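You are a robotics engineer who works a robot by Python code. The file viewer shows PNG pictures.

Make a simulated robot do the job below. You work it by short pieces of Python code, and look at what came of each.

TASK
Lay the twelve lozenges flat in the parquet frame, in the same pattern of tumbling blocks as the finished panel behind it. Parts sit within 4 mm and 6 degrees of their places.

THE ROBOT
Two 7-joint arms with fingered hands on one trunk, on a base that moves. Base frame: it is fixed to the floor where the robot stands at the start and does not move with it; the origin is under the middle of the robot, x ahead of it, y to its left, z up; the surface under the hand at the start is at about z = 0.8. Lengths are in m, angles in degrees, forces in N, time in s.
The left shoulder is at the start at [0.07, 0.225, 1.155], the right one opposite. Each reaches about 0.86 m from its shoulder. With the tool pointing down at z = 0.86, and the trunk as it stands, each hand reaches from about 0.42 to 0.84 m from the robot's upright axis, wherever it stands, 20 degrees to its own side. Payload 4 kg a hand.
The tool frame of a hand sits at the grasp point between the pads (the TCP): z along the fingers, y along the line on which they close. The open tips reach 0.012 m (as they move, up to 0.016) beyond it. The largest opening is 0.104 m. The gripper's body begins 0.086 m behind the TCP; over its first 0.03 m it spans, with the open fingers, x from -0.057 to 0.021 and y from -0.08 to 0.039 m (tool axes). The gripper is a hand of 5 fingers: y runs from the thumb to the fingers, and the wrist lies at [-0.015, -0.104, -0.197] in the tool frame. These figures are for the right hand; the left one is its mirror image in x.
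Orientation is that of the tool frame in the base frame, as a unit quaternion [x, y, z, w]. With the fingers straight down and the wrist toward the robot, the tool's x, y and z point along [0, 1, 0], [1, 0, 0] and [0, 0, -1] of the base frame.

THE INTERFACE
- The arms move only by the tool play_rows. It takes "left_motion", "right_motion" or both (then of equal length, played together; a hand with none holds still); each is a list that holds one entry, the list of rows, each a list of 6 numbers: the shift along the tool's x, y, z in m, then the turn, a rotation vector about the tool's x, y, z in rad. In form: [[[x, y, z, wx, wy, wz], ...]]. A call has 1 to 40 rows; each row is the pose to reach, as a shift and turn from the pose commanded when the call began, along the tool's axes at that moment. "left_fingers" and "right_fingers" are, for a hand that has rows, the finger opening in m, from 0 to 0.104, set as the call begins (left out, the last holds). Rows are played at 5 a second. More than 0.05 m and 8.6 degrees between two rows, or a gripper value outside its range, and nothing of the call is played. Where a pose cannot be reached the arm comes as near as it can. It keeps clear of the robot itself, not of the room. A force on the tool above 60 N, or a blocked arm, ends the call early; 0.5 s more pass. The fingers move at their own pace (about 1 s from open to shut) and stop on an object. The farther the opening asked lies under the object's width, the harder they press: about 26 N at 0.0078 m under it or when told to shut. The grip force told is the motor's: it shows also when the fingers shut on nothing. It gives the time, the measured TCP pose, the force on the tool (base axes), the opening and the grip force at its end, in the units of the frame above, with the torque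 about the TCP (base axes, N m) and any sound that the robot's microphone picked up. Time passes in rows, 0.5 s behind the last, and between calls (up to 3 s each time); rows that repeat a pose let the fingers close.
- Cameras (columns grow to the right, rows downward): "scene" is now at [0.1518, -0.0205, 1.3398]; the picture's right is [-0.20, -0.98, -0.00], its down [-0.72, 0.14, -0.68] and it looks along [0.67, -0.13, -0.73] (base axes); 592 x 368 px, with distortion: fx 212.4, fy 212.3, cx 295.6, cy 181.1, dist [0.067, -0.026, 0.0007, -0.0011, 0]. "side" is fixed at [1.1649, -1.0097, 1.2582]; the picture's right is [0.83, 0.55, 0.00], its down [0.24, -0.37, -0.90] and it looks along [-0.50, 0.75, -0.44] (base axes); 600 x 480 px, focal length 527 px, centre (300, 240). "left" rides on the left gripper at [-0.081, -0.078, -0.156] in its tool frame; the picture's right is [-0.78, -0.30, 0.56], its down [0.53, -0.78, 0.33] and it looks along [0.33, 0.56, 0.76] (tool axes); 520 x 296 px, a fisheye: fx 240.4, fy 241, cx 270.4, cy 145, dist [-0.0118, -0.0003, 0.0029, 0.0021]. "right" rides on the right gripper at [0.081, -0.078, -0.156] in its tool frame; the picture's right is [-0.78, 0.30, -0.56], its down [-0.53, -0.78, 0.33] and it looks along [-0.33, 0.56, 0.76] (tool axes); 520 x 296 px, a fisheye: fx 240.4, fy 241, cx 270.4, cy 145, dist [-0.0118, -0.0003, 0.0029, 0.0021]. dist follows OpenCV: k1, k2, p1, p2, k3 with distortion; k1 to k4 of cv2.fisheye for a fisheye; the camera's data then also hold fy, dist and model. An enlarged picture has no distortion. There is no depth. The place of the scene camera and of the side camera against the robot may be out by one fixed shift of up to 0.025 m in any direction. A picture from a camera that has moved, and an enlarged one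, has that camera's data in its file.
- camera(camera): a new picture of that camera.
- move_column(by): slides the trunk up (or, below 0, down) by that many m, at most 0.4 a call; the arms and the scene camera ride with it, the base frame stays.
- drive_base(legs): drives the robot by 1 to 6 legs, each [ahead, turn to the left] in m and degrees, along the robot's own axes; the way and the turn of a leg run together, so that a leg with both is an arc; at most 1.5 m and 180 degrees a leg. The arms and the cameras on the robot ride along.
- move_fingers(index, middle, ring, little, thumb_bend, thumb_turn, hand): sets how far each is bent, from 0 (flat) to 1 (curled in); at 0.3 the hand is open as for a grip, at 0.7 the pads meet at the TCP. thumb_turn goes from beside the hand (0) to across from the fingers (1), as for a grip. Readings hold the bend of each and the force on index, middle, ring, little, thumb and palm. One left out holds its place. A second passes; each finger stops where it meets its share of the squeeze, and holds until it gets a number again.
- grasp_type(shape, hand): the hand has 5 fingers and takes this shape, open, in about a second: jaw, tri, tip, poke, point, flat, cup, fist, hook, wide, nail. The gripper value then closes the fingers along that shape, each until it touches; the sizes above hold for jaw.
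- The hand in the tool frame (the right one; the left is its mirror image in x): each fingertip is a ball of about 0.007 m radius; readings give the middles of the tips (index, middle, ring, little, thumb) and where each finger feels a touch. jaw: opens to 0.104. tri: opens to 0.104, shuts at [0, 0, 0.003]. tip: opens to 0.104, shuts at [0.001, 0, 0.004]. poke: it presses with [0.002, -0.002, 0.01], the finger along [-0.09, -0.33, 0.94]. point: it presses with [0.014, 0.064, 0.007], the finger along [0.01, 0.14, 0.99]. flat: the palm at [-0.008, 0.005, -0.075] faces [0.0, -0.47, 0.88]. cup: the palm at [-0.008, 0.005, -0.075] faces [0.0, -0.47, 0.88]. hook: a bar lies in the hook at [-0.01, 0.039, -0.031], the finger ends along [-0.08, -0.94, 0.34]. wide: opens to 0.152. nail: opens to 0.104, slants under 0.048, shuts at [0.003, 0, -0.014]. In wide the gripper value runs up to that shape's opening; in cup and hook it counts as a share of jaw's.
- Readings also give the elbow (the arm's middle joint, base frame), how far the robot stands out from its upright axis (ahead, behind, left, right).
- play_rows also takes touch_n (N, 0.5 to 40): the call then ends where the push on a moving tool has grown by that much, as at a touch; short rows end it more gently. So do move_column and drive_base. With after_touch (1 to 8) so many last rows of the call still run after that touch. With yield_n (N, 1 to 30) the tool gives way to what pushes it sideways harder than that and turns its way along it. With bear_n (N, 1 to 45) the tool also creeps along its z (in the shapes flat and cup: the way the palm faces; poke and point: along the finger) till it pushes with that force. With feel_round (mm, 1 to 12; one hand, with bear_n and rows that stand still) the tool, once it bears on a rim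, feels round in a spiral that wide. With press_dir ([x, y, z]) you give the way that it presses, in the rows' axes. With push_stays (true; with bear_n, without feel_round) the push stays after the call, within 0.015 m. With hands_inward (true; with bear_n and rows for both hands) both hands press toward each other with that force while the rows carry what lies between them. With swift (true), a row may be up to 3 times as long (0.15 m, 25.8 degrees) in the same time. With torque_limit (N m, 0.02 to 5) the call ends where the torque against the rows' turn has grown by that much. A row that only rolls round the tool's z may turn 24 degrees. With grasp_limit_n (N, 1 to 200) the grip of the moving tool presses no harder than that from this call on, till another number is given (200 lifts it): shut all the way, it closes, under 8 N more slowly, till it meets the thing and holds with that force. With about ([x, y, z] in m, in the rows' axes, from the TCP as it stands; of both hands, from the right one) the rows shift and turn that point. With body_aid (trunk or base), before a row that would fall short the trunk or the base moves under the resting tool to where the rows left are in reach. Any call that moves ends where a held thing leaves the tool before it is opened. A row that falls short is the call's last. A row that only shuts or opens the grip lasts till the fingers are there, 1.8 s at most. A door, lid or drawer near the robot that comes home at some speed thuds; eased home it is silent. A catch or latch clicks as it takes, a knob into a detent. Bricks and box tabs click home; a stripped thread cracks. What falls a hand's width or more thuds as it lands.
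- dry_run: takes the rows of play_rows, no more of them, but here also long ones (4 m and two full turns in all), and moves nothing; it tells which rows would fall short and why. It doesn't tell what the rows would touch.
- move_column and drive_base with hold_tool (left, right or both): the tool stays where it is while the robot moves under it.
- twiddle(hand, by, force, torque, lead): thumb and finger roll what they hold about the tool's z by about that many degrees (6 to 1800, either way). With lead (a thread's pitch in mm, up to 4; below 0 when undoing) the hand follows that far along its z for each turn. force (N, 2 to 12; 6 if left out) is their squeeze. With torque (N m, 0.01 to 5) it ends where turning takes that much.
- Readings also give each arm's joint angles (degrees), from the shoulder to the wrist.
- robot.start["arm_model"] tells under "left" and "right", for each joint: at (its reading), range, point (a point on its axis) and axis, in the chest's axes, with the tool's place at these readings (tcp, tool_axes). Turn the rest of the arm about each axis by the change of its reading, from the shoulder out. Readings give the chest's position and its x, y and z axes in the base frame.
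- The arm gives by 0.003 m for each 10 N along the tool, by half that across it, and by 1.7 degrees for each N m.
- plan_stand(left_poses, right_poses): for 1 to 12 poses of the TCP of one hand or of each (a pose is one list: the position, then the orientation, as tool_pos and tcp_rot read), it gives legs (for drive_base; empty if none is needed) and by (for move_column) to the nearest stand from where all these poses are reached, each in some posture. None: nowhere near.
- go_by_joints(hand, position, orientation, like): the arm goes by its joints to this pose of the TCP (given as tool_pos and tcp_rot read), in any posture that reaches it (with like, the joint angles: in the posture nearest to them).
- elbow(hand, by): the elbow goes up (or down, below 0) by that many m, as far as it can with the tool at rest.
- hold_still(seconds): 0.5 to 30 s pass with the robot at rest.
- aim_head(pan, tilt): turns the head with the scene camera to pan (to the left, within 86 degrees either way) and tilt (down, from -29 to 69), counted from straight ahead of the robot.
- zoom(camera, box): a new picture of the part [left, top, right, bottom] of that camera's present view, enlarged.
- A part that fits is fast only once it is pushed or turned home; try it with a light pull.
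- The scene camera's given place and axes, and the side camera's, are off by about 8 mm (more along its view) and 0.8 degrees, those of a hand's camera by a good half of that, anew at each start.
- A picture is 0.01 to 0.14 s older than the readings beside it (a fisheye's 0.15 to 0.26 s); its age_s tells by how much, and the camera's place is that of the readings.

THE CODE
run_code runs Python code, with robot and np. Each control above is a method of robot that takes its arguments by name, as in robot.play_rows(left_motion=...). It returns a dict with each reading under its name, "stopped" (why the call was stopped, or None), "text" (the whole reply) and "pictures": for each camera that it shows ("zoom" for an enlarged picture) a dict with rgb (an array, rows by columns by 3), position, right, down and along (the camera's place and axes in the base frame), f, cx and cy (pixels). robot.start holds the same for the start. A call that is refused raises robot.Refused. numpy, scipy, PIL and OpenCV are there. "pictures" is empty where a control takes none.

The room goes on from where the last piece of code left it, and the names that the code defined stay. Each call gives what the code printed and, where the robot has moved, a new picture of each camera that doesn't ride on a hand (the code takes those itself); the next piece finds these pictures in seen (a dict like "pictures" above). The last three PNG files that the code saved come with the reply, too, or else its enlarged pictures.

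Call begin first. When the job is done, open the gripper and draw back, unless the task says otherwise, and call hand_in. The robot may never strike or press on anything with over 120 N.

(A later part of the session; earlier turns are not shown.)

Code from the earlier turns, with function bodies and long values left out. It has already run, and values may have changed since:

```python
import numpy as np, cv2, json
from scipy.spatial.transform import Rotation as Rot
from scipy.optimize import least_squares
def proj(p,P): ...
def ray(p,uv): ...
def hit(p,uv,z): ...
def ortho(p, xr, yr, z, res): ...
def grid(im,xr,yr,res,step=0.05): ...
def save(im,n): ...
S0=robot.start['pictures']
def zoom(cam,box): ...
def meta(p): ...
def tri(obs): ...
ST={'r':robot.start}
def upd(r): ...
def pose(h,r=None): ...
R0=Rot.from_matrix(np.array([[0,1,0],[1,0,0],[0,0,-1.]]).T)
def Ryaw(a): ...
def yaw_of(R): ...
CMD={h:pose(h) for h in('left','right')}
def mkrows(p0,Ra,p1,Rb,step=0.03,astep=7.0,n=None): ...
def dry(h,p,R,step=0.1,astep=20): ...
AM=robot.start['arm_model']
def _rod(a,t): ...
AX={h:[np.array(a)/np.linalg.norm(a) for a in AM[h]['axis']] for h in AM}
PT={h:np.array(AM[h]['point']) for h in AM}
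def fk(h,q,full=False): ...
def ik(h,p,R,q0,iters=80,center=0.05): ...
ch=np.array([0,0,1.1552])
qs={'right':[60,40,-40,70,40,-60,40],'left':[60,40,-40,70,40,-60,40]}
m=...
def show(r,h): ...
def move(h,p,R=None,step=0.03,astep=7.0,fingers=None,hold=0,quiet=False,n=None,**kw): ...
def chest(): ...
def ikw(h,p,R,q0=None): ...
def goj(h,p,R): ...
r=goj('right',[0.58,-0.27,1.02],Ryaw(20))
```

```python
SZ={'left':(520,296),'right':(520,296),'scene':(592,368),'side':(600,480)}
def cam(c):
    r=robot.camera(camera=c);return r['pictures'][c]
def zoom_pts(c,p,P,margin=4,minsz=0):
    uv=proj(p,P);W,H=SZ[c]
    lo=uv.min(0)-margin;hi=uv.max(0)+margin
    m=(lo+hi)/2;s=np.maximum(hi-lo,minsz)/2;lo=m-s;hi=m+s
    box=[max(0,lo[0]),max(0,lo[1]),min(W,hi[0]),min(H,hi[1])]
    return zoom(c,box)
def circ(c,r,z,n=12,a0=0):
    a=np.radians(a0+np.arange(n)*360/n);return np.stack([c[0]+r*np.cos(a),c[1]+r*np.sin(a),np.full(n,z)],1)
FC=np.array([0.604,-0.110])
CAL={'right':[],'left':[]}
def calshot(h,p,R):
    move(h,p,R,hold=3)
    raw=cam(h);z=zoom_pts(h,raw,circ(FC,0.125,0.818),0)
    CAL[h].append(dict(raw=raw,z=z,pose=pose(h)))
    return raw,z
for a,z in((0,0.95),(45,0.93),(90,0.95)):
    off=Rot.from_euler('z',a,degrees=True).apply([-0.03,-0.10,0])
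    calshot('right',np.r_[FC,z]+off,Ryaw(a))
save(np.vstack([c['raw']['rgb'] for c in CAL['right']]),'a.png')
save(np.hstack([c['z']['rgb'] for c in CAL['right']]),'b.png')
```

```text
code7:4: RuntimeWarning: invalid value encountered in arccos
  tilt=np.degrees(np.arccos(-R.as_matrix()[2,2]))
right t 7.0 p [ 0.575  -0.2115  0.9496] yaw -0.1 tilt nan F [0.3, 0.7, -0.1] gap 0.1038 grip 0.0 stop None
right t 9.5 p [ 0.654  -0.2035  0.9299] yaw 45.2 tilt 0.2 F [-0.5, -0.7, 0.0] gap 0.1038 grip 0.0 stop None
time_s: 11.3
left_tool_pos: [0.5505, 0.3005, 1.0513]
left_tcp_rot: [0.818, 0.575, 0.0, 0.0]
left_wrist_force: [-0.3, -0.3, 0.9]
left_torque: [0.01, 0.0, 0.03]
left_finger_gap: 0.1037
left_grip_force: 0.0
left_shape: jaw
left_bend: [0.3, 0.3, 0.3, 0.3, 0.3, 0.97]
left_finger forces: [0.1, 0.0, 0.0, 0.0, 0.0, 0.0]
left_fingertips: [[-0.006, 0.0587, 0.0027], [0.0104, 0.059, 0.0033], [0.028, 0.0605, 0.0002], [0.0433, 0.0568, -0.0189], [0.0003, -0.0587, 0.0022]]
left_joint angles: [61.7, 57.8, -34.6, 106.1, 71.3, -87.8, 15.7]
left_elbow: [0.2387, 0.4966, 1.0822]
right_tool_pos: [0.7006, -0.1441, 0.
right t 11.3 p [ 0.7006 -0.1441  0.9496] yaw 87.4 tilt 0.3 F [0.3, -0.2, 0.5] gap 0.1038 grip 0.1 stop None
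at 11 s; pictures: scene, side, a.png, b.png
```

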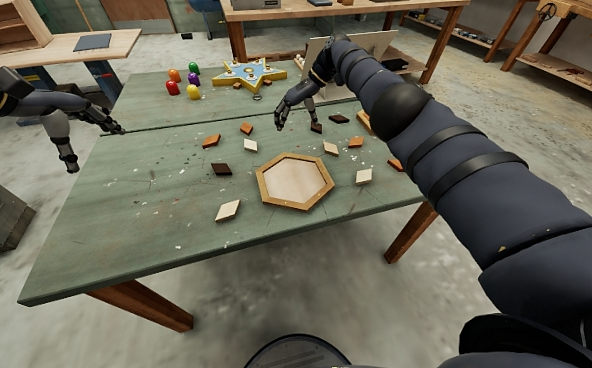

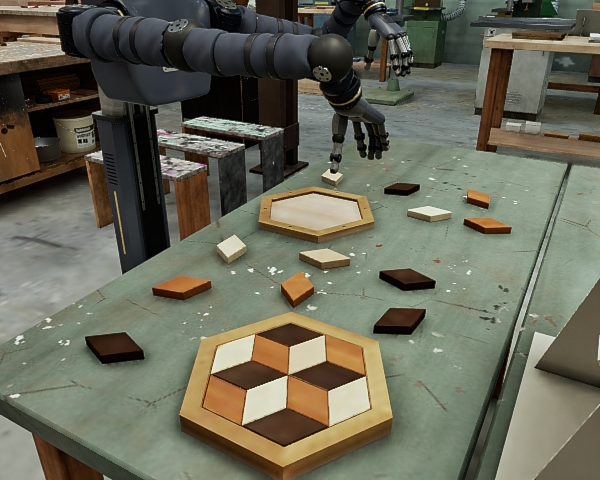

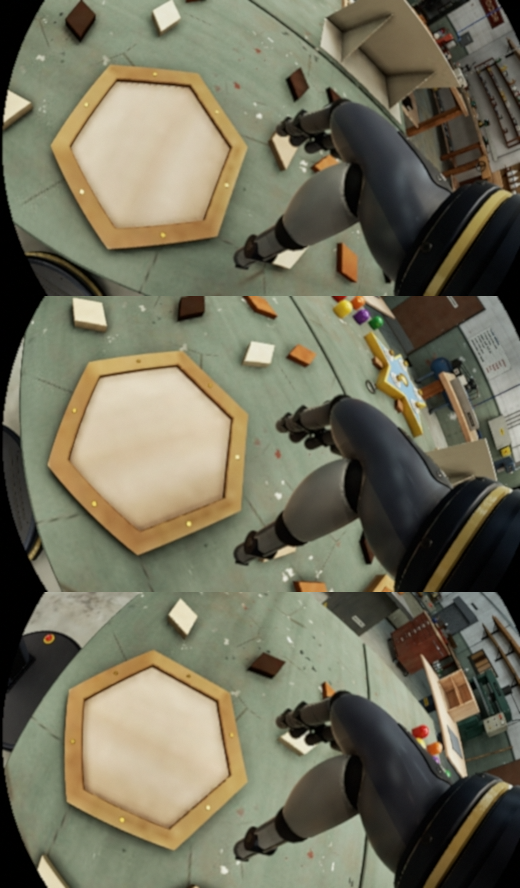

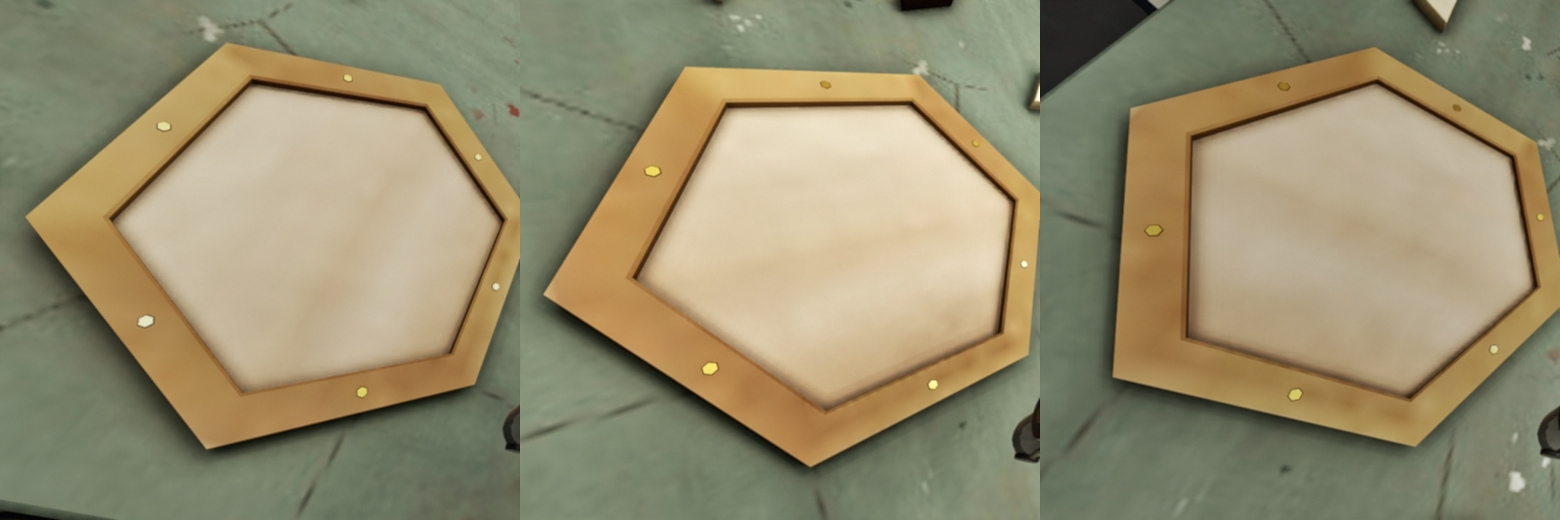

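```python
print({k:v for k,v in ST['r'].items() if 'short' in k or 'joints allow' in k}, ST['r']['right_joint angles'])
def show(r,h):
    p,R=pose(h,r)
    tilt=np.degrees(np.arccos(min(1,-R.as_matrix()[2,2])))
    print(h,'t',r.get('time_s'),'p',p,'yaw %.1f tilt %.1f'%(yaw_of(R),tilt),'F',r[h+'_wrist_force'],'gap',r[h+'_finger_gap'],'grip',r[h+'_grip_force'],'stop',r['stopped'])
def move(h,p,R=None,step=0.03,astep=7.0,fingers=None,hold=0,quiet=False,n=None,**kw):
    p0,Ra=CMD[h]
    p=np.asarray(p,float)
    if R is None:R=Ra
    rows=mkrows(p0,Ra,p,R,step,astep,n);rows+= [rows[-1]]*hold
    a={h+'_motion':[rows]}
    if fingers is not None:a[h+'_fingers']=float(fingers)
    r=upd(robot.play_rows(**a,**kw))
    short=[l for l in r['text'].split('\n') if 'short' in l]
    if r['stopped'] or short or 'bear_n' in kw or 'yield_n' in kw: CMD[h]=pose(h)
    else: CMD[h]=(p,R)
    if short: print('SHORT',short)
    if not quiet: show(r,h)
    return r
def Rz(a): return Rot.from_euler('z',a,degrees=True)
for a,z,o,tl in((90,0.93,(0.03,-0.06),(0,0)),(60,0.98,(-0.1,-0.08),(0,0)),(30,0.98,(-0.08,-0.13),(15,0)),(0,0.98,(0.0,-0.03),(-12,-15)),(-30,0.93,(-0.04,-0.10),(0,0)),(-50,0.95,(-0.05,-0.12),(0,0)),(0,0.93,(0.02,-0.12),(0,20)),(15,0.90,(-0.02,-0.11),(0,0))):
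    R=Rz(a)*Rot.from_euler('xy',tl,degrees=True)*R0
    calshot('right',np.r_[FC,z]+Rz(a).apply([o[0],o[1],0]),R)
C=CAL['right'][3:]
save(np.vstack([np.hstack([c['z']['rgb'] for c in C[:4]]),np.hstack([c['z']['rgb'] for c in C[4:]])])[::2,::2].copy(),'b.png')
```

```text
{"right joints allow a turn about the tool's z of": [0.0, 0.0]} [86.7, 6.3, -58.4, 10.1, 95.3, -88.5, -84.8]
right t 12.7 p [ 0.6638 -0.0813  0.9288] yaw 90.0 tilt 0.1 F [-0.5, 0.1, 0.8] gap 0.1038 grip 0.1 stop None
right t 14.6 p [ 0.6214 -0.2352  0.9794] yaw 59.9 tilt 0.4 F [0.0, 0.6, 0.0] gap 0.1038 grip 0.1 stop None
right t 16.3 p [ 0.6    -0.2615  0.9788] yaw 29.8 tilt 15.2 F [0.5, -0.4, 0.3] gap 0.1038 grip 0.1 stop None
right t 18.6 p [ 0.6033 -0.1393  0.9786] yaw -0.0 tilt 18.9 F [0.0, 0.6, -0.3] gap 0.1038 grip 0.0 stop None
right t 20.3 p [ 0.5198 -0.1774  0.9309] yaw -30.3 tilt 0.1 F [-0.1, -0.5, -0.2] gap 0.1038 grip 0.0 stop None
right t 21.7 p [ 0.4804 -0.1487  0.951 ] yaw -50.2 tilt 0.2 F [-0.6, -0.7, -0.6] gap 0.1038 grip 0.1 stop None
right t 24.1 p [ 0.6244 -0.2292  0.9287] yaw -0.4 tilt 20.0 F [-0.1, 0.3, -0.2] gap 0.1038 grip 0.0 stop None
right t 25.5 p [ 0.6135 -0.22    0.8991] yaw 15.0 tilt 0.3 F [-1.1, 0.2, 0.5] gap 0.1038 grip 0.0 stop None
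at 26 s; pictures: scene, side, b.png
```

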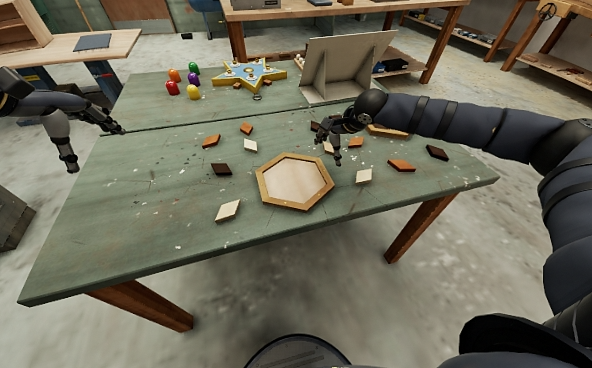

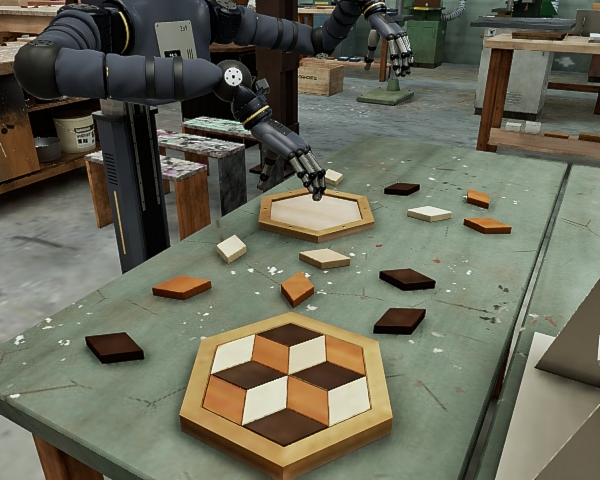

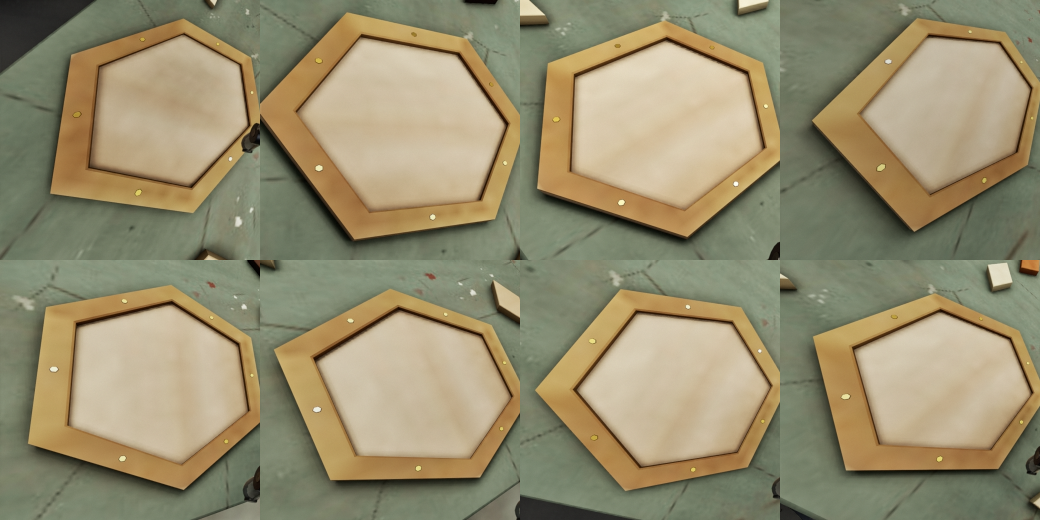

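```python
from scipy.ndimage import map_coordinates, gaussian_filter1d
def corr(p,x):
    # x: shift (3, camera axes), rotvec (3, camera axes)
    A=np.stack([p['right'],p['down'],p['along']],1)
    U,_,Vt=np.linalg.svd(A);A=U@Vt
    q=dict(p);q['position']=np.asarray(p['position'])+A@x[:3]
    B=A@Rot.from_rotvec(x[3:6]).as_matrix();q['right'],q['down'],q['along']=B.T
    return q
def hexv(c,ap,z,a0): return circ(c,ap/np.cos(np.pi/6),z,6,a0)
def edge_meas(p,A,B,chan,search=8,n=12,sign=0,inside=None,t0=0.1,thr=0,wid=2):
    ts=np.linspace(t0,1-t0,n);P=A+ts[:,None]*(B-A)
    uv=proj(p,P);uv2=proj(p,P+1e-4*(B-A)/np.linalg.norm(B-A));t=uv2-uv;t/=np.linalg.norm(t,axis=1,keepdims=True)
    nn=np.stack([-t[:,1],t[:,0]],1)
    if inside is not None:
        ui=proj(p,inside)[0];nn*=np.sign(((uv-ui)*nn).sum(1))[:,None]  # outward
    s=np.arange(-search,search+.01,0.25);H,W=chan.shape[:2];out=[]
    for u,tt,m in zip(uv,t,nn):
        g=u+s[:,None,None]*m+np.arange(-wid,wid+1)[None,:,None]*tt
        if g[...,0].min()<1 or g[...,1].min()<1 or g[...,0].max()>W-2 or g[...,1].max()>H-2: continue
        if chan.ndim==2:
            v=map_coordinates(chan,[g[...,1],g[...,0]],order=1).mean(1)
            d=gaussian_filter1d(v,3,order=1)*4
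            d=np.abs(d) if sign==0 else d*sign
        else:
            v=np.stack([map_coordinates(chan[...,k],[g[...,1],g[...,0]],order=1).mean(1) for k in range(3)],1)
            d=np.linalg.norm(gaussian_filter1d(v,3,order=1,axis=0),axis=1)*4
        i=d.argmax()
        if i<2 or i>len(s)-3 or d[i]<thr: continue
        o=0.5*(d[i-1]-d[i+1])/(d[i-1]-2*d[i]+d[i+1])
        out.append(u+(s[i]+o*0.25)*m)
    return np.array(out).reshape(-1,2)
def line_res(p,rays_cam,A,B):
    # distance (m) between rays and line
    M=np.stack([p['right'],p['down'],p['along']],1);d=rays_cam@M.T
    t=(B-A)/np.linalg.norm(B-A);n=np.cross(d,t);n/=np.linalg.norm(n,axis=1,keepdims=True)
    return n@(A-p['position'])
def rays_cam(p,uv):
    if len(uv)==0:return np.zeros((0,3))
    q=dict(p);q['right'],q['down'],q['along']=np.eye(3);return ray(q,uv)
def chanRG(p):
    f=p['rgb'].astype(float);return f[...,0]-f[...,1]*0.5-f[...,2]*0.5
def frame_obs(p,fr,search):
    V=hexv(fr[:2],fr[4],fr[2],fr[3]);ch=chanRG(p);obs=[]
    for i in range(6):
        A,B=V[i],V[(i+1)%6];nrm=(A+B)[:2]/2-fr[:2];nrm/=np.linalg.norm(nrm)
        if (p['position'][:2]-A[:2])@nrm>-0.004: continue
        uv=edge_meas(p,A,B,ch,search,sign=-1,inside=np.r_[fr[:3]],thr=4)
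        if len(uv):obs.append((i,rays_cam(p,uv)))
    return obs
def calib(pics,x0,fr0,fixfr=False):
    x=x0.copy();fr=fr0.copy()
    for search in(22,10,5,4):
        O=[frame_obs(corr(p,x),fr,search) for p in pics]
        def res(v,split=False):
            xx=v[:6];f=fr if fixfr else v[6:];V=hexv(f[:2],f[4],f[2],f[3]);out=[]
            for p,ob in zip(pics,O):
                q=corr(p,xx);out.append(np.concatenate([line_res(q,rc,V[i],V[(i+1)%6]) for i,rc in ob])*1000)
            return out if split else np.concatenate(out+[xx[:3]/0.004*2,xx[3:]/0.008*2])
        s=least_squares(res,np.r_[x,fr],loss='soft_l1',f_scale=0.7,x_scale=np.r_[[.001]*6,.001,.001,.001,.3,.001])
        x=s.x[:6]
        if not fixfr:fr=s.x[6:]
        print(search,x,fr,[round(float(np.sqrt(np.mean(e**2))),2) for e in res(s.x,True)])
    return x,fr
xR,FR=calib([c['z'] for c in CAL['right']],np.zeros(6),np.array([0.604,-0.110,0.818,3.9,0.119]))
```

```text
22 [-0.0009  0.0022 -0.0011  0.0003 -0.0014 -0.0058] [ 0.6034 -0.1105  0.8174  4.2183  0.1185] [0.48, 0.64, 0.9, 0.75, 1.01, 0.74, 0.22, 0.26, 0.72, 0.37, 0.68]
10 [-0.0011  0.0021 -0.0011 -0.0001 -0.0007 -0.0058] [ 0.6034 -0.1106  0.8174  4.2007  0.1185] [0.5, 0.67, 0.92, 0.85, 0.96, 0.77, 0.26, 0.27, 0.73, 0.37, 0.66]
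5 [-0.0012  0.0021 -0.0011  0.     -0.0005 -0.0058] [ 0.6034 -0.1106  0.8174  4.2122  0.1185] [0.5, 0.66, 0.9, 0.19, 0.94, 0.78, 0.26, 0.27, 0.73, 0.38, 0.63]
4 [-0.0012  0.0021 -0.0012  0.0002 -0.0005 -0.0061] [ 0.6034 -0.1106  0.8175  4.228   0.1185] [0.49, 0.65, 0.88, 0.19, 0.9, 0.77, 0.25, 0.27, 0.71, 0.39, 0.59]
at 26 s; pictures: none, as the robot has not moved
```

```python
XC={'right':xR,'left':np.zeros(6)}
raw=cam('right')
V=hexv(FR[:2],0.093,0.8175,FR[3])
print(V)
a=zoom_pts('right',raw,[V[1]],0,50)
b=zoom_pts('right',raw,[V[0]],0,50)
c=zoom('side',[270,300,370,380])
d=zoom('side',[285,232,365,296])
save(np.hstack([a['rgb'],b['rgb']]),'a.png');save(np.hstack([c['rgb'],d['rgb']]),'b.png')
save(raw['rgb'],'c.png')
```

```text
[[ 0.7105 -0.1027  0.8175]
 [ 0.65   -0.0139  0.8175]
 [ 0.543  -0.0218  0.8175]
 [ 0.4963 -0.1185  0.8175]
 [ 0.5567 -0.2073  0.8175]
 [ 0.6638 -0.1994  0.8175]]
at 26 s; pictures: a.png, b.png, c.png
```

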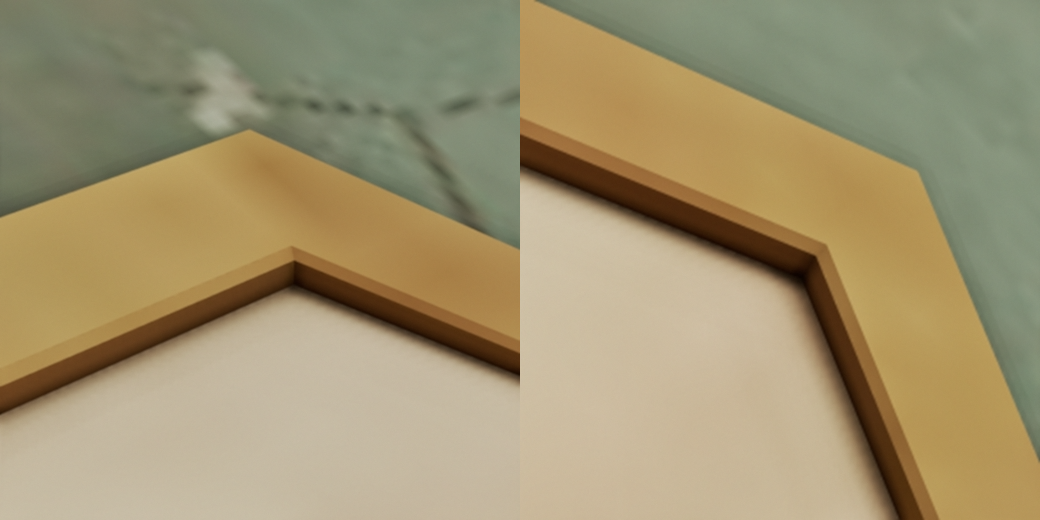

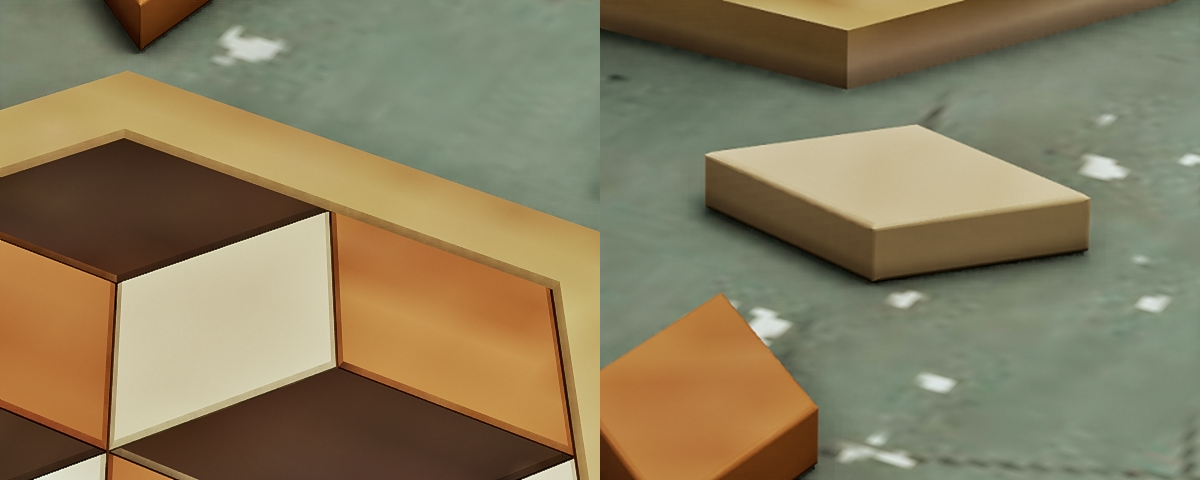

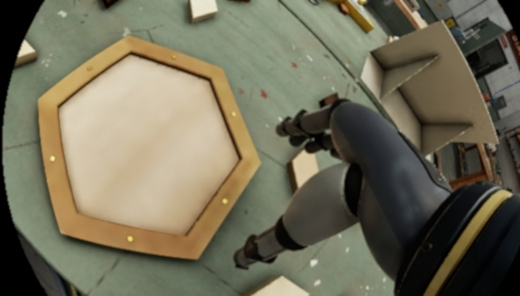

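```python
def corr_world(p,x,c):
    # small world-frame motion of camera about point c
    R=Rot.from_rotvec(x[3:6]);q=dict(p)
    q['position']=R.apply(p['position']-c)+c+x[:3]
    for k in('right','down','along'):q[k]=R.apply(p[k])
    return q
def refine_on_frame(p,searches=(8,4),sig=(0.0008,0.003)):
    # adjust camera pose so that the frame's outer edges fit; prior about the camera itself
    x=np.zeros(6);V=hexv(FR[:2],FR[4],FR[2],FR[3]);c=np.asarray(p['position'])
    for s_ in searches:
        ob=frame_obs(corr_world(p,x,c),FR,s_)
        def res(v):
            q=corr_world(p,v,c)
            return np.concatenate([line_res(q,rc,V[i],V[(i+1)%6])*1000/0.3 for i,rc in ob]+[v[:3]/sig[0],v[3:]/sig[1]])
        s=least_squares(res,x,loss='soft_l1',x_scale=1e-3);x=s.x
    return corr_world(p,x,c),x,np.sqrt(np.mean(s.fun[:-6]**2))*0.3
obsF=[]
for c_ in CAL['right']:
    q,x,e=refine_on_frame(corr(c_['z'],xR));c_['q']=q;print(x*1000,round(e,3))
    Vf=hexv(FR[:2],0.0925,0.810,FR[3]);f=q['rgb'].astype(float)
    for i in range(6):
        A,B=Vf[i],Vf[(i+1)%6];nrm=(A+B)[:2]/2-FR[:2];nrm/=np.linalg.norm(nrm)
        uv=edge_meas(q,A,B,f[...,2],8,sign=-1,inside=np.r_[FR[:3]],thr=4)
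        if len(uv)<5: continue
        H=hit(q,uv,0.810);ap=np.median((H[:,:2]-FR[:2])@nrm)
        slope=(ap-(q['position'][:2]-FR[:2])@nrm)/(q['position'][2]-0.81)
        obsF.append((slope,ap))
obsF=np.array(sorted(obsF));
import matplotlib;matplotlib.use('Agg');import matplotlib.pyplot as plt
plt.figure(figsize=(7,4));plt.plot(obsF[:,0],obsF[:,1]*1000,'.');plt.grid();plt.savefig('a.png');plt.close()
m=obsF[:,0]>0.15;print(np.polyfit(obsF[m,0],obsF[m,1],1))
```

```text
[ 0.5188  0.3813  0.2831  0.2275  3.5073 -1.0234] 0.062
[ 0.4277  0.1898  0.2759 -2.2429  3.6768  1.599 ] 0.064
[0.1943 0.7279 0.7678 0.3854 2.1725 0.7961] 0.068
[ 0.0859  0.4785  0.3949 -1.305   0.3328  1.5915] 0.085
[ 0.9007 -0.5218  0.2299 -1.3306  0.0933 -0.4715] 0.064
[ 0.3412 -0.6376  1.2938  0.219  -0.4045 -0.4613] 0.059
[ 0.3402 -0.6662 -0.0325  0.8426  1.026   0.3843] 0.061
[ 0.278  -0.1823 -0.3172  1.314   0.4313  0.0181] 0.053
[ 0.4458 -0.8817  0.1998  3.5688 -0.929   2.2991] 0.067
[ 0.3792 -0.6479  0.1043  0.1523  1.1616  0.285 ] 0.06
[ 1.34   -0.2044 -0.2919 -0.5079  1.4173 -0.3595] 0.054
Traceback (most recent call last):
  File "code12", line 30, in <module>
    import matplotlib;matplotlib.use('Agg');import matplotlib.pyplot as plt
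    ^^^^^^^^^^^^^^^^^
ModuleNotFoundError: No module named 'matplotlib'
at 26 s; pictures: none, as the robot has not moved
```

```python
print((obsF*[1,1000]).round(2).tolist())
m=obsF[:,0]>0.15;print(np.polyfit(obsF[m,0],obsF[m,1],1))
m=obsF[:,0]<-0.0;print(np.polyfit(obsF[m,0],obsF[m,1],1) if m.sum()>1 else None)
# rectified views of the inner edges
q=corr(a,xR)
for nm,q in(('a',corr(a,xR)),('b',corr(b,xR))):
    pts={'a':[(249,130),(293,246),(294,261),(295,284)],'b':[(398,171),(305,244),(297,257),(284,277)]}[nm]
    d=ray(q,pts);o=q['position']
    P0=hit(q,[pts[0]],0.8175)[0];P1=hit(q,[pts[1]],0.8175)[0]
    print(P0,P1,'rim width',np.linalg.norm(P0-P1)*np.cos(np.pi/6))
    for ap in(0.092,0.0925,0.093):
        v=P0[:2]+(P1-P0)[:2]/np.linalg.norm((P1-P0)[:2])*(FR[4]-ap)/np.cos(np.pi/6)
        print(ap,[round(float(o[2]+dd[2]*np.linalg.norm(v-o[:2])/np.linalg.norm(dd[:2])),4) for dd in d[2:]])
```

```text
[[-0.21, 94.84], [-0.21, 94.61], [-0.17, 94.41], [-0.16, 94.72], [-0.14, 94.84], [-0.12, 95.13], [-0.08, 95.35], [-0.05, 93.46], [-0.03, 95.43], [-0.02, 95.44], [-0.01, 95.51], [0.02, 95.1], [0.02, 95.26], [0.03, 93.83], [0.04, 93.97], [0.1, 95.31], [0.12, 92.93], [0.15, 95.31], [0.15, 95.25], [0.16, 94.22], [0.16, 94.02], [0.17, 95.67], [0.18, 95.48], [0.18, 95.44], [0.2, 95.22], [0.2, 95.15], [0.24, 95.49], [0.25, 95.54], [0.25, 95.62], [0.27, 95.37], [0.28, 95.36], [0.29, 95.45], [0.32, 95.55], [0.34, 95.54], [0.34, 95.61], [0.36, 95.65], [0.36, 95.66], [0.38, 95.64], [0.39, 93.37], [0.41, 95.52], [0.45, 95.62], [0.49, 93.41], [0.49, 93.88], [0.5, 95.16], [0.51, 93.72], [0.52, 95.63], [0.52, 95.55], [0.53, 95.52], [0.58, 95.6], [0.58, 93.33], [0.59, 95.56], [0.61, 95.61], [0.62, 95.62], [0.66, 95.38], [0.66, 95.54], [0.66, 95.58], [0.69, 95.64], [0.72, 95.5],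 [0.73, 95.46], [0.75, 95.41], [0.76, 94.4], [0.76, 95.58], [0.77, 95.57], [0.79, 95.39], [0.8, 95.27], [0.82, 95.6]]
[0.0002 0.0951]
[0.0027 0.0952]
[0.6617 0.0128 0.8175] [ 0.6515 -0.0091  0.8175] rim width 0.02089143568517662
0.092 [0.821, 0.8152]
0.0925 [0.8203, 0.8145]
0.093 [0.8197, 0.8138]
[ 0.7392 -0.1001  0.8175] [ 0.7147 -0.1017  0.8175] rim width 0.02127879362847121
0.092 [0.8207, 0.8152]
0.0925 [0.8201, 0.8146]
0.093 [0.8194, 0.8139]
at 26 s; pictures: none, as the robot has not moved
```

```python
FL=0.810
shots=[]
def zt(h,raw,c,r=0.055,z=0.806):
    return corr(zoom_pts(h,raw,circ(c,r,z),0),XC[h])
for p,a in(([0.56,-0.44,0.92],0),([0.62,-0.42,0.90],50),([0.47,-0.37,0.90],-25)):
    move('right',np.array(p)+[0,0,0.0],Ryaw(a),hold=3)
    raw=cam('right');shots.append((corr(raw,xR),zt('right',raw,[0.575,-0.335])))
save(np.hstack([s[1]['rgb'] for s in shots]),'a.png')
save(np.vstack([s[0]['rgb'] for s in shots]),'b.png')
xr=(0.45,1.0);yr=(-0.7,0.0)
save(grid(ortho(shots[0][0],xr,yr,0.812,0.001),xr,yr,0.001),'c.png')
```

```text
right t 27.8 p [ 0.5596 -0.4414  0.9185] yaw -0.2 tilt 0.2 F [-0.1, 0.4, 0.1] gap 0.1038 grip 0.0 stop None
right t 30.2 p [ 0.6188 -0.4201  0.8982] yaw 49.7 tilt 0.4 F [0.7, 0.2, -0.5] gap 0.1038 grip 0.0 stop None
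right t 33.1 p [ 0.4695 -0.37    0.9004] yaw -25.3 tilt 0.2 F [0.0, -1.0, 0.2] gap 0.1038 grip 0.1 stop None
at 33 s; pictures: scene, side, a.png, b.png, c.png
```

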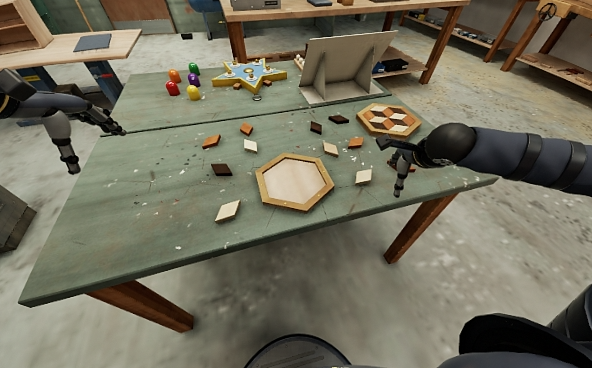

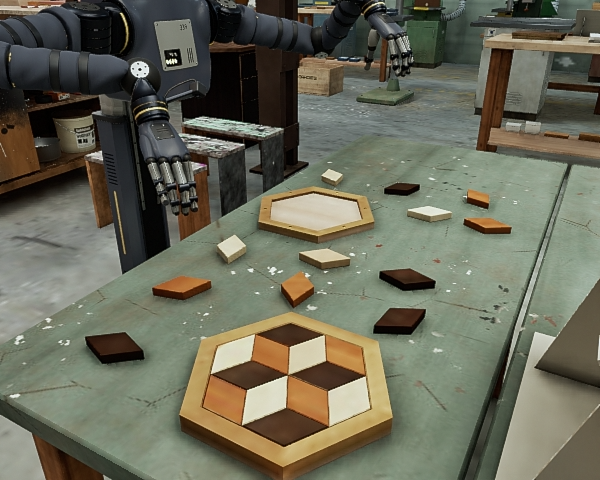

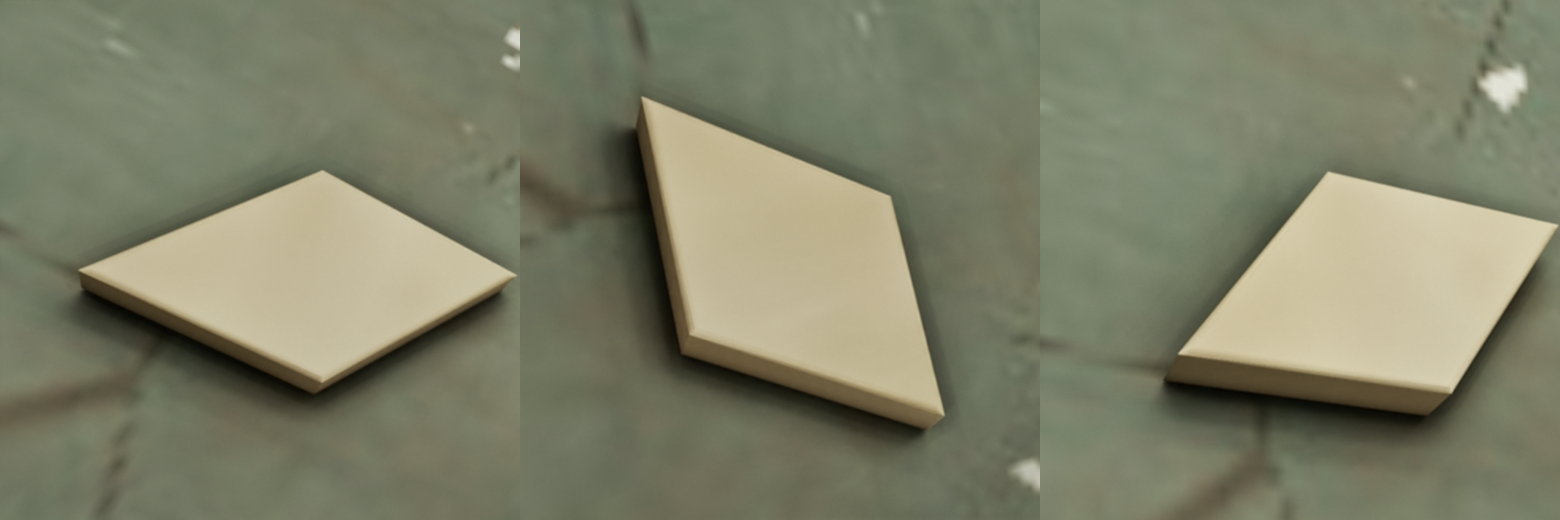

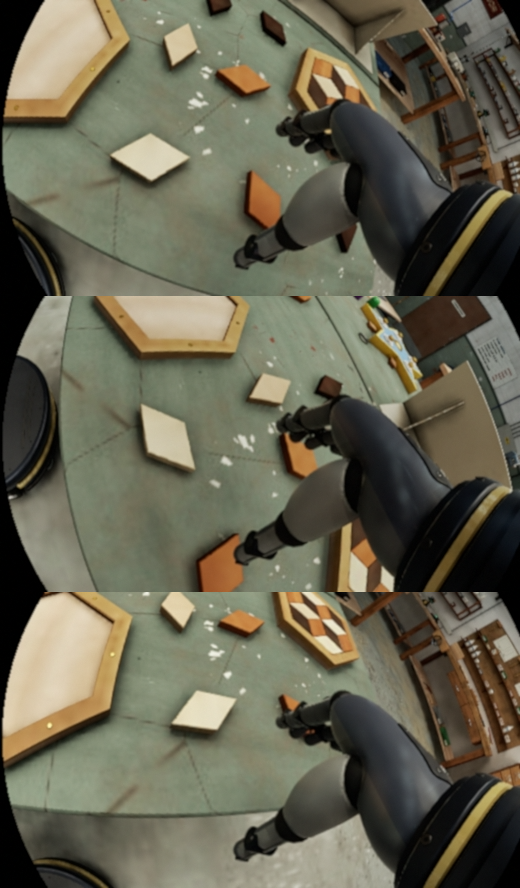

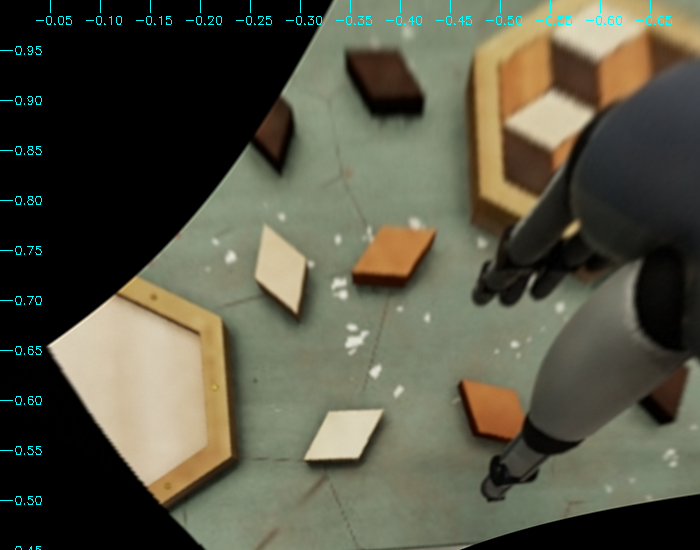

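```python
Z=[s[1] for s in shots]
top=[[(79,270),(322,170),(517,275),(320,383)],[(122,96),(371,196),(425,416),(171,337)],[(138,354),(288,171),(518,225),(412,394)]]
P=np.array([tri([(Z[k],top[k][i]) for k in range(3)]) for i in range(4)])
print(P,[np.linalg.norm(P[i]-P[(i+1)%4]) for i in range(4)],np.linalg.norm(P[0]-P[2]),np.linalg.norm(P[1]-P[3]))
zt_=P[:,2].mean()
for k,(i,uv) in [(0,(0,(82,288))),(0,(3,(316,395))),(1,(3,(162,354))),(1,(2,(407,430))),(2,(0,(124,380))),(2,(3,(388,416)))]:
    T=hit(Z[k],[top[k][i]],zt_)[0];d=ray(Z[k],[uv])[0];o=Z[k]['position']
    print(k,i,T,o[2]+d[2]*np.linalg.norm(T[:2]-o[:2])/np.linalg.norm(d[:2]))
for k in range(3):
    H=hit(Z[k],top[k],zt_);print(H.mean(0),[round(np.linalg.norm(H[i]-H[(i+1)%4]),4) for i in range(4)])
# thickness from the side camera close-up
sd=d_side=zoom('side',[285,232,365,296])
T=hit(sd,[(106,153),(318,124),(489,198),(274,229)],0.812);print(T,[round(np.linalg.norm(T[i]-T[(i+1)%4]),4) for i in range(4)])
for t_,uv in((0,(106,207)),(2,(488,251)),(3,(275,281))):
    dd=ray(sd,[uv])[0];o=sd['position'];print(0.812-(o[2]+dd[2]*np.linalg.norm(T[t_,:2]-o[:2])/np.linalg.norm(dd[:2])))
T=hit(sd,[(248,30)],0.8175);dd=ray(sd,[(248,89)])[0];print('frame h',0.8175-(o[2]+dd[2]*np.linalg.norm(T[0,:2]-o[:2])/np.linalg.norm(dd[:2])))
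```

```text
[[ 0.5401 -0.3033  0.8128]
 [ 0.5882 -0.329   0.8135]
 [ 0.5899 -0.3838  0.8137]
 [ 0.5418 -0.3582  0.8129]] [np.float64(0.05454139138259248), np.float64(0.05475159535826179), np.float64(0.05444891204613571), np.float64(0.054974799833369725)] 0.09463122995023923 0.05481141042990059
0 0 [ 0.54   -0.3041  0.8132] 0.7988678311891044
0 3 [ 0.5415 -0.3584  0.8132] 0.8002403300115364
1 3 [ 0.5423 -0.3581  0.8132] 0.8006182830589366
1 2 [ 0.5903 -0.3832  0.8132] 0.7993414808900294
2 0 [ 0.5396 -0.303   0.8132] 0.7996333820563669
2 3 [ 0.5415 -0.3581  0.8132] 0.7992409508717586
[ 0.5649 -0.3442  0.8132] [np.float64(0.0545), np.float64(0.0549), np.float64(0.0551), np.float64(0.0543)]
[ 0.5654 -0.3431  0.8132] [np.float64(0.0546), np.float64(0.0548), np.float64(0.0542), np.float64(0.0552)]
[ 0.5648 -0.3434  0.8132] [np.float64(0.0551), np.float64(0.0549), np.float64(0.0548), np.float64(0.0552)]
[[ 0.6881 -0.2924  0.812 ]
 [ 0.7234 -0.2502  0.812 ]
 [ 0.7778 -0.2612  0.812 ]
 [ 0.7429 -0.303   0.812 ]] [np.float64(0.055), np.float64(0.0554), np.float64(0.0544), np.float64(0.0557)]
0.015018264887090238
0.014478545632913953
0.014057006687392848
frame h 0.016997677745748452
at 33 s; pictures: 078_zoom.png
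```

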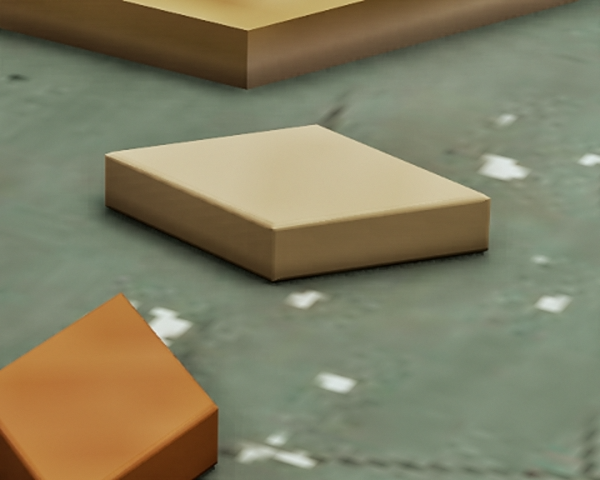

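```python
move('right',[0.62,-0.45,0.92],Ryaw(45),hold=1)
def fingers(h,g,n=1,**kw):
    r=upd(robot.play_rows(**{h+'_motion':[[[0,0,0,0,0,0]]*n],h+'_fingers':float(g)},**kw));return r
ims=[];ims2=[]
for sh in('tri','tip','nail'):
    r=upd(robot.grasp_type(shape=sh,hand='right'))
    for g in(0.07,0.056,0.047,0.040):
        r=fingers('right',g)
        print(sh,g,r['right_finger_gap'],r['right_fingertips'])
        if g==0.047:
            ims.append(zoom_pts('side',S0['side'],[pose('right')[0]+[0,0,0.02]],0,110)['rgb'])
            ims2.append(cam('right')['rgb'])
save(np.hstack(ims),'a.png');save(np.hstack(ims2),'b.png')
```

```text
right t 35.9 p [ 0.6176 -0.4484  0.9175] yaw 44.7 tilt 0.6 F [0.5, -0.5, -0.9] gap 0.1038 grip 0.0 stop None
tri 0.07 0.0704 [[0.009, 0.0417, 0.004], [-0.0088, 0.0428, 0.0044], [-0.0247, -0.0069, -0.0548], [-0.0362, -0.0081, -0.0623], [-0.0007, -0.0434, 0.0032]]
tri 0.056 0.0552 [[0.0088, 0.0348, 0.0039], [-0.0083, 0.0346, 0.0044], [-0.0247, -0.0069, -0.0548], [-0.0362, -0.0081, -0.0623], [-0.0007, -0.0351, 0.0024]]
tri 0.047 0.0471 [[0.009, 0.0311, 0.0045], [-0.0088, 0.0297, 0.0036], [-0.0247, -0.0069, -0.0548], [-0.0362, -0.008, -0.0612], [0.0005, -0.0313, 0.003]]
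tri 0.04 0.0388 [[0.0087, 0.0265, 0.0038], [-0.0088, 0.0256, 0.0039], [-0.0247, -0.0069, -0.0548], [-0.037, -0.008, -0.0614], [0.0001, -0.0264, 0.0033]]
tip 0.07 0.0709 [[0.0005, 0.0407, 0.0043], [-0.0086, -0.0038, -0.0474], [-0.0247, -0.0069, -0.0548], [-0.0366, -0.0076, -0.0624], [-0.0007, -0.0421, 0.0042]]
tip 0.056 0.0548 [[0.0004, 0.0339, 0.0046], [-0.0086, -0.0038, -0.0474], [-0.0247, -0.0069, -0.0548], [-0.0362, -0.0078, -0.0605], [0.0006, -0.036, 0.0029]]
tip 0.047 0.0463 [[0.0006, 0.0301, 0.0042], [-0.0094, -0.0039, -0.0474], [-0.0246, -0.0067, -0.0559], [-0.0358, -0.0083, -0.0617], [-0.0007, -0.03, 0.0025]]
tip 0.04 0.0361 [[0.0008, 0.0268, 0.0042], [-0.0089, -0.0038, -0.0467], [-0.0253, -0.0072, -0.0541], [-0.0358, -0.0083, -0.0617], [0.0004, -0.0268, 0.0033]]
nail 0.07 0.071 [[-0.0002, 0.0421, 0.0033], [-0.0089, -0.0038, -0.0467], [-0.0253, -0.0072, -0.0541], [-0.0358, -0.0083, -0.0617], [-0.0017, -0.0434, 0.0023]]
nail 0.056 0.0569 [[0.0007, 0.026, -0.0076], [-0.0091, -0.0032, -0.0499], [-0.0247, -0.0071, -0.0583], [-0.0362, -0.0078, -0.0634], [0.0012, -0.028, -0.0074]]
nail 0.047 0.0476 [[0.0015, 0.0312, -0.0133], [-0.0093, -0.004, -0.0473], [-0.0253, -0.0072, -0.0562], [-0.0357, -0.0088, -0.0618], [0.0011, -0.0313, -0.0149]]
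nail 0.04 0.0392 [[0.0017, 0.0259, -0.0132], [-0.0093, -0.0039, -0.0476], [-0.0253, -0.0072, -0.0562], [-0.0371, -0.0086, -0.0616], [0.0007, -0.0272, -0.0153]]
at 52 s; pictures: scene, side, a.png, b.png
```

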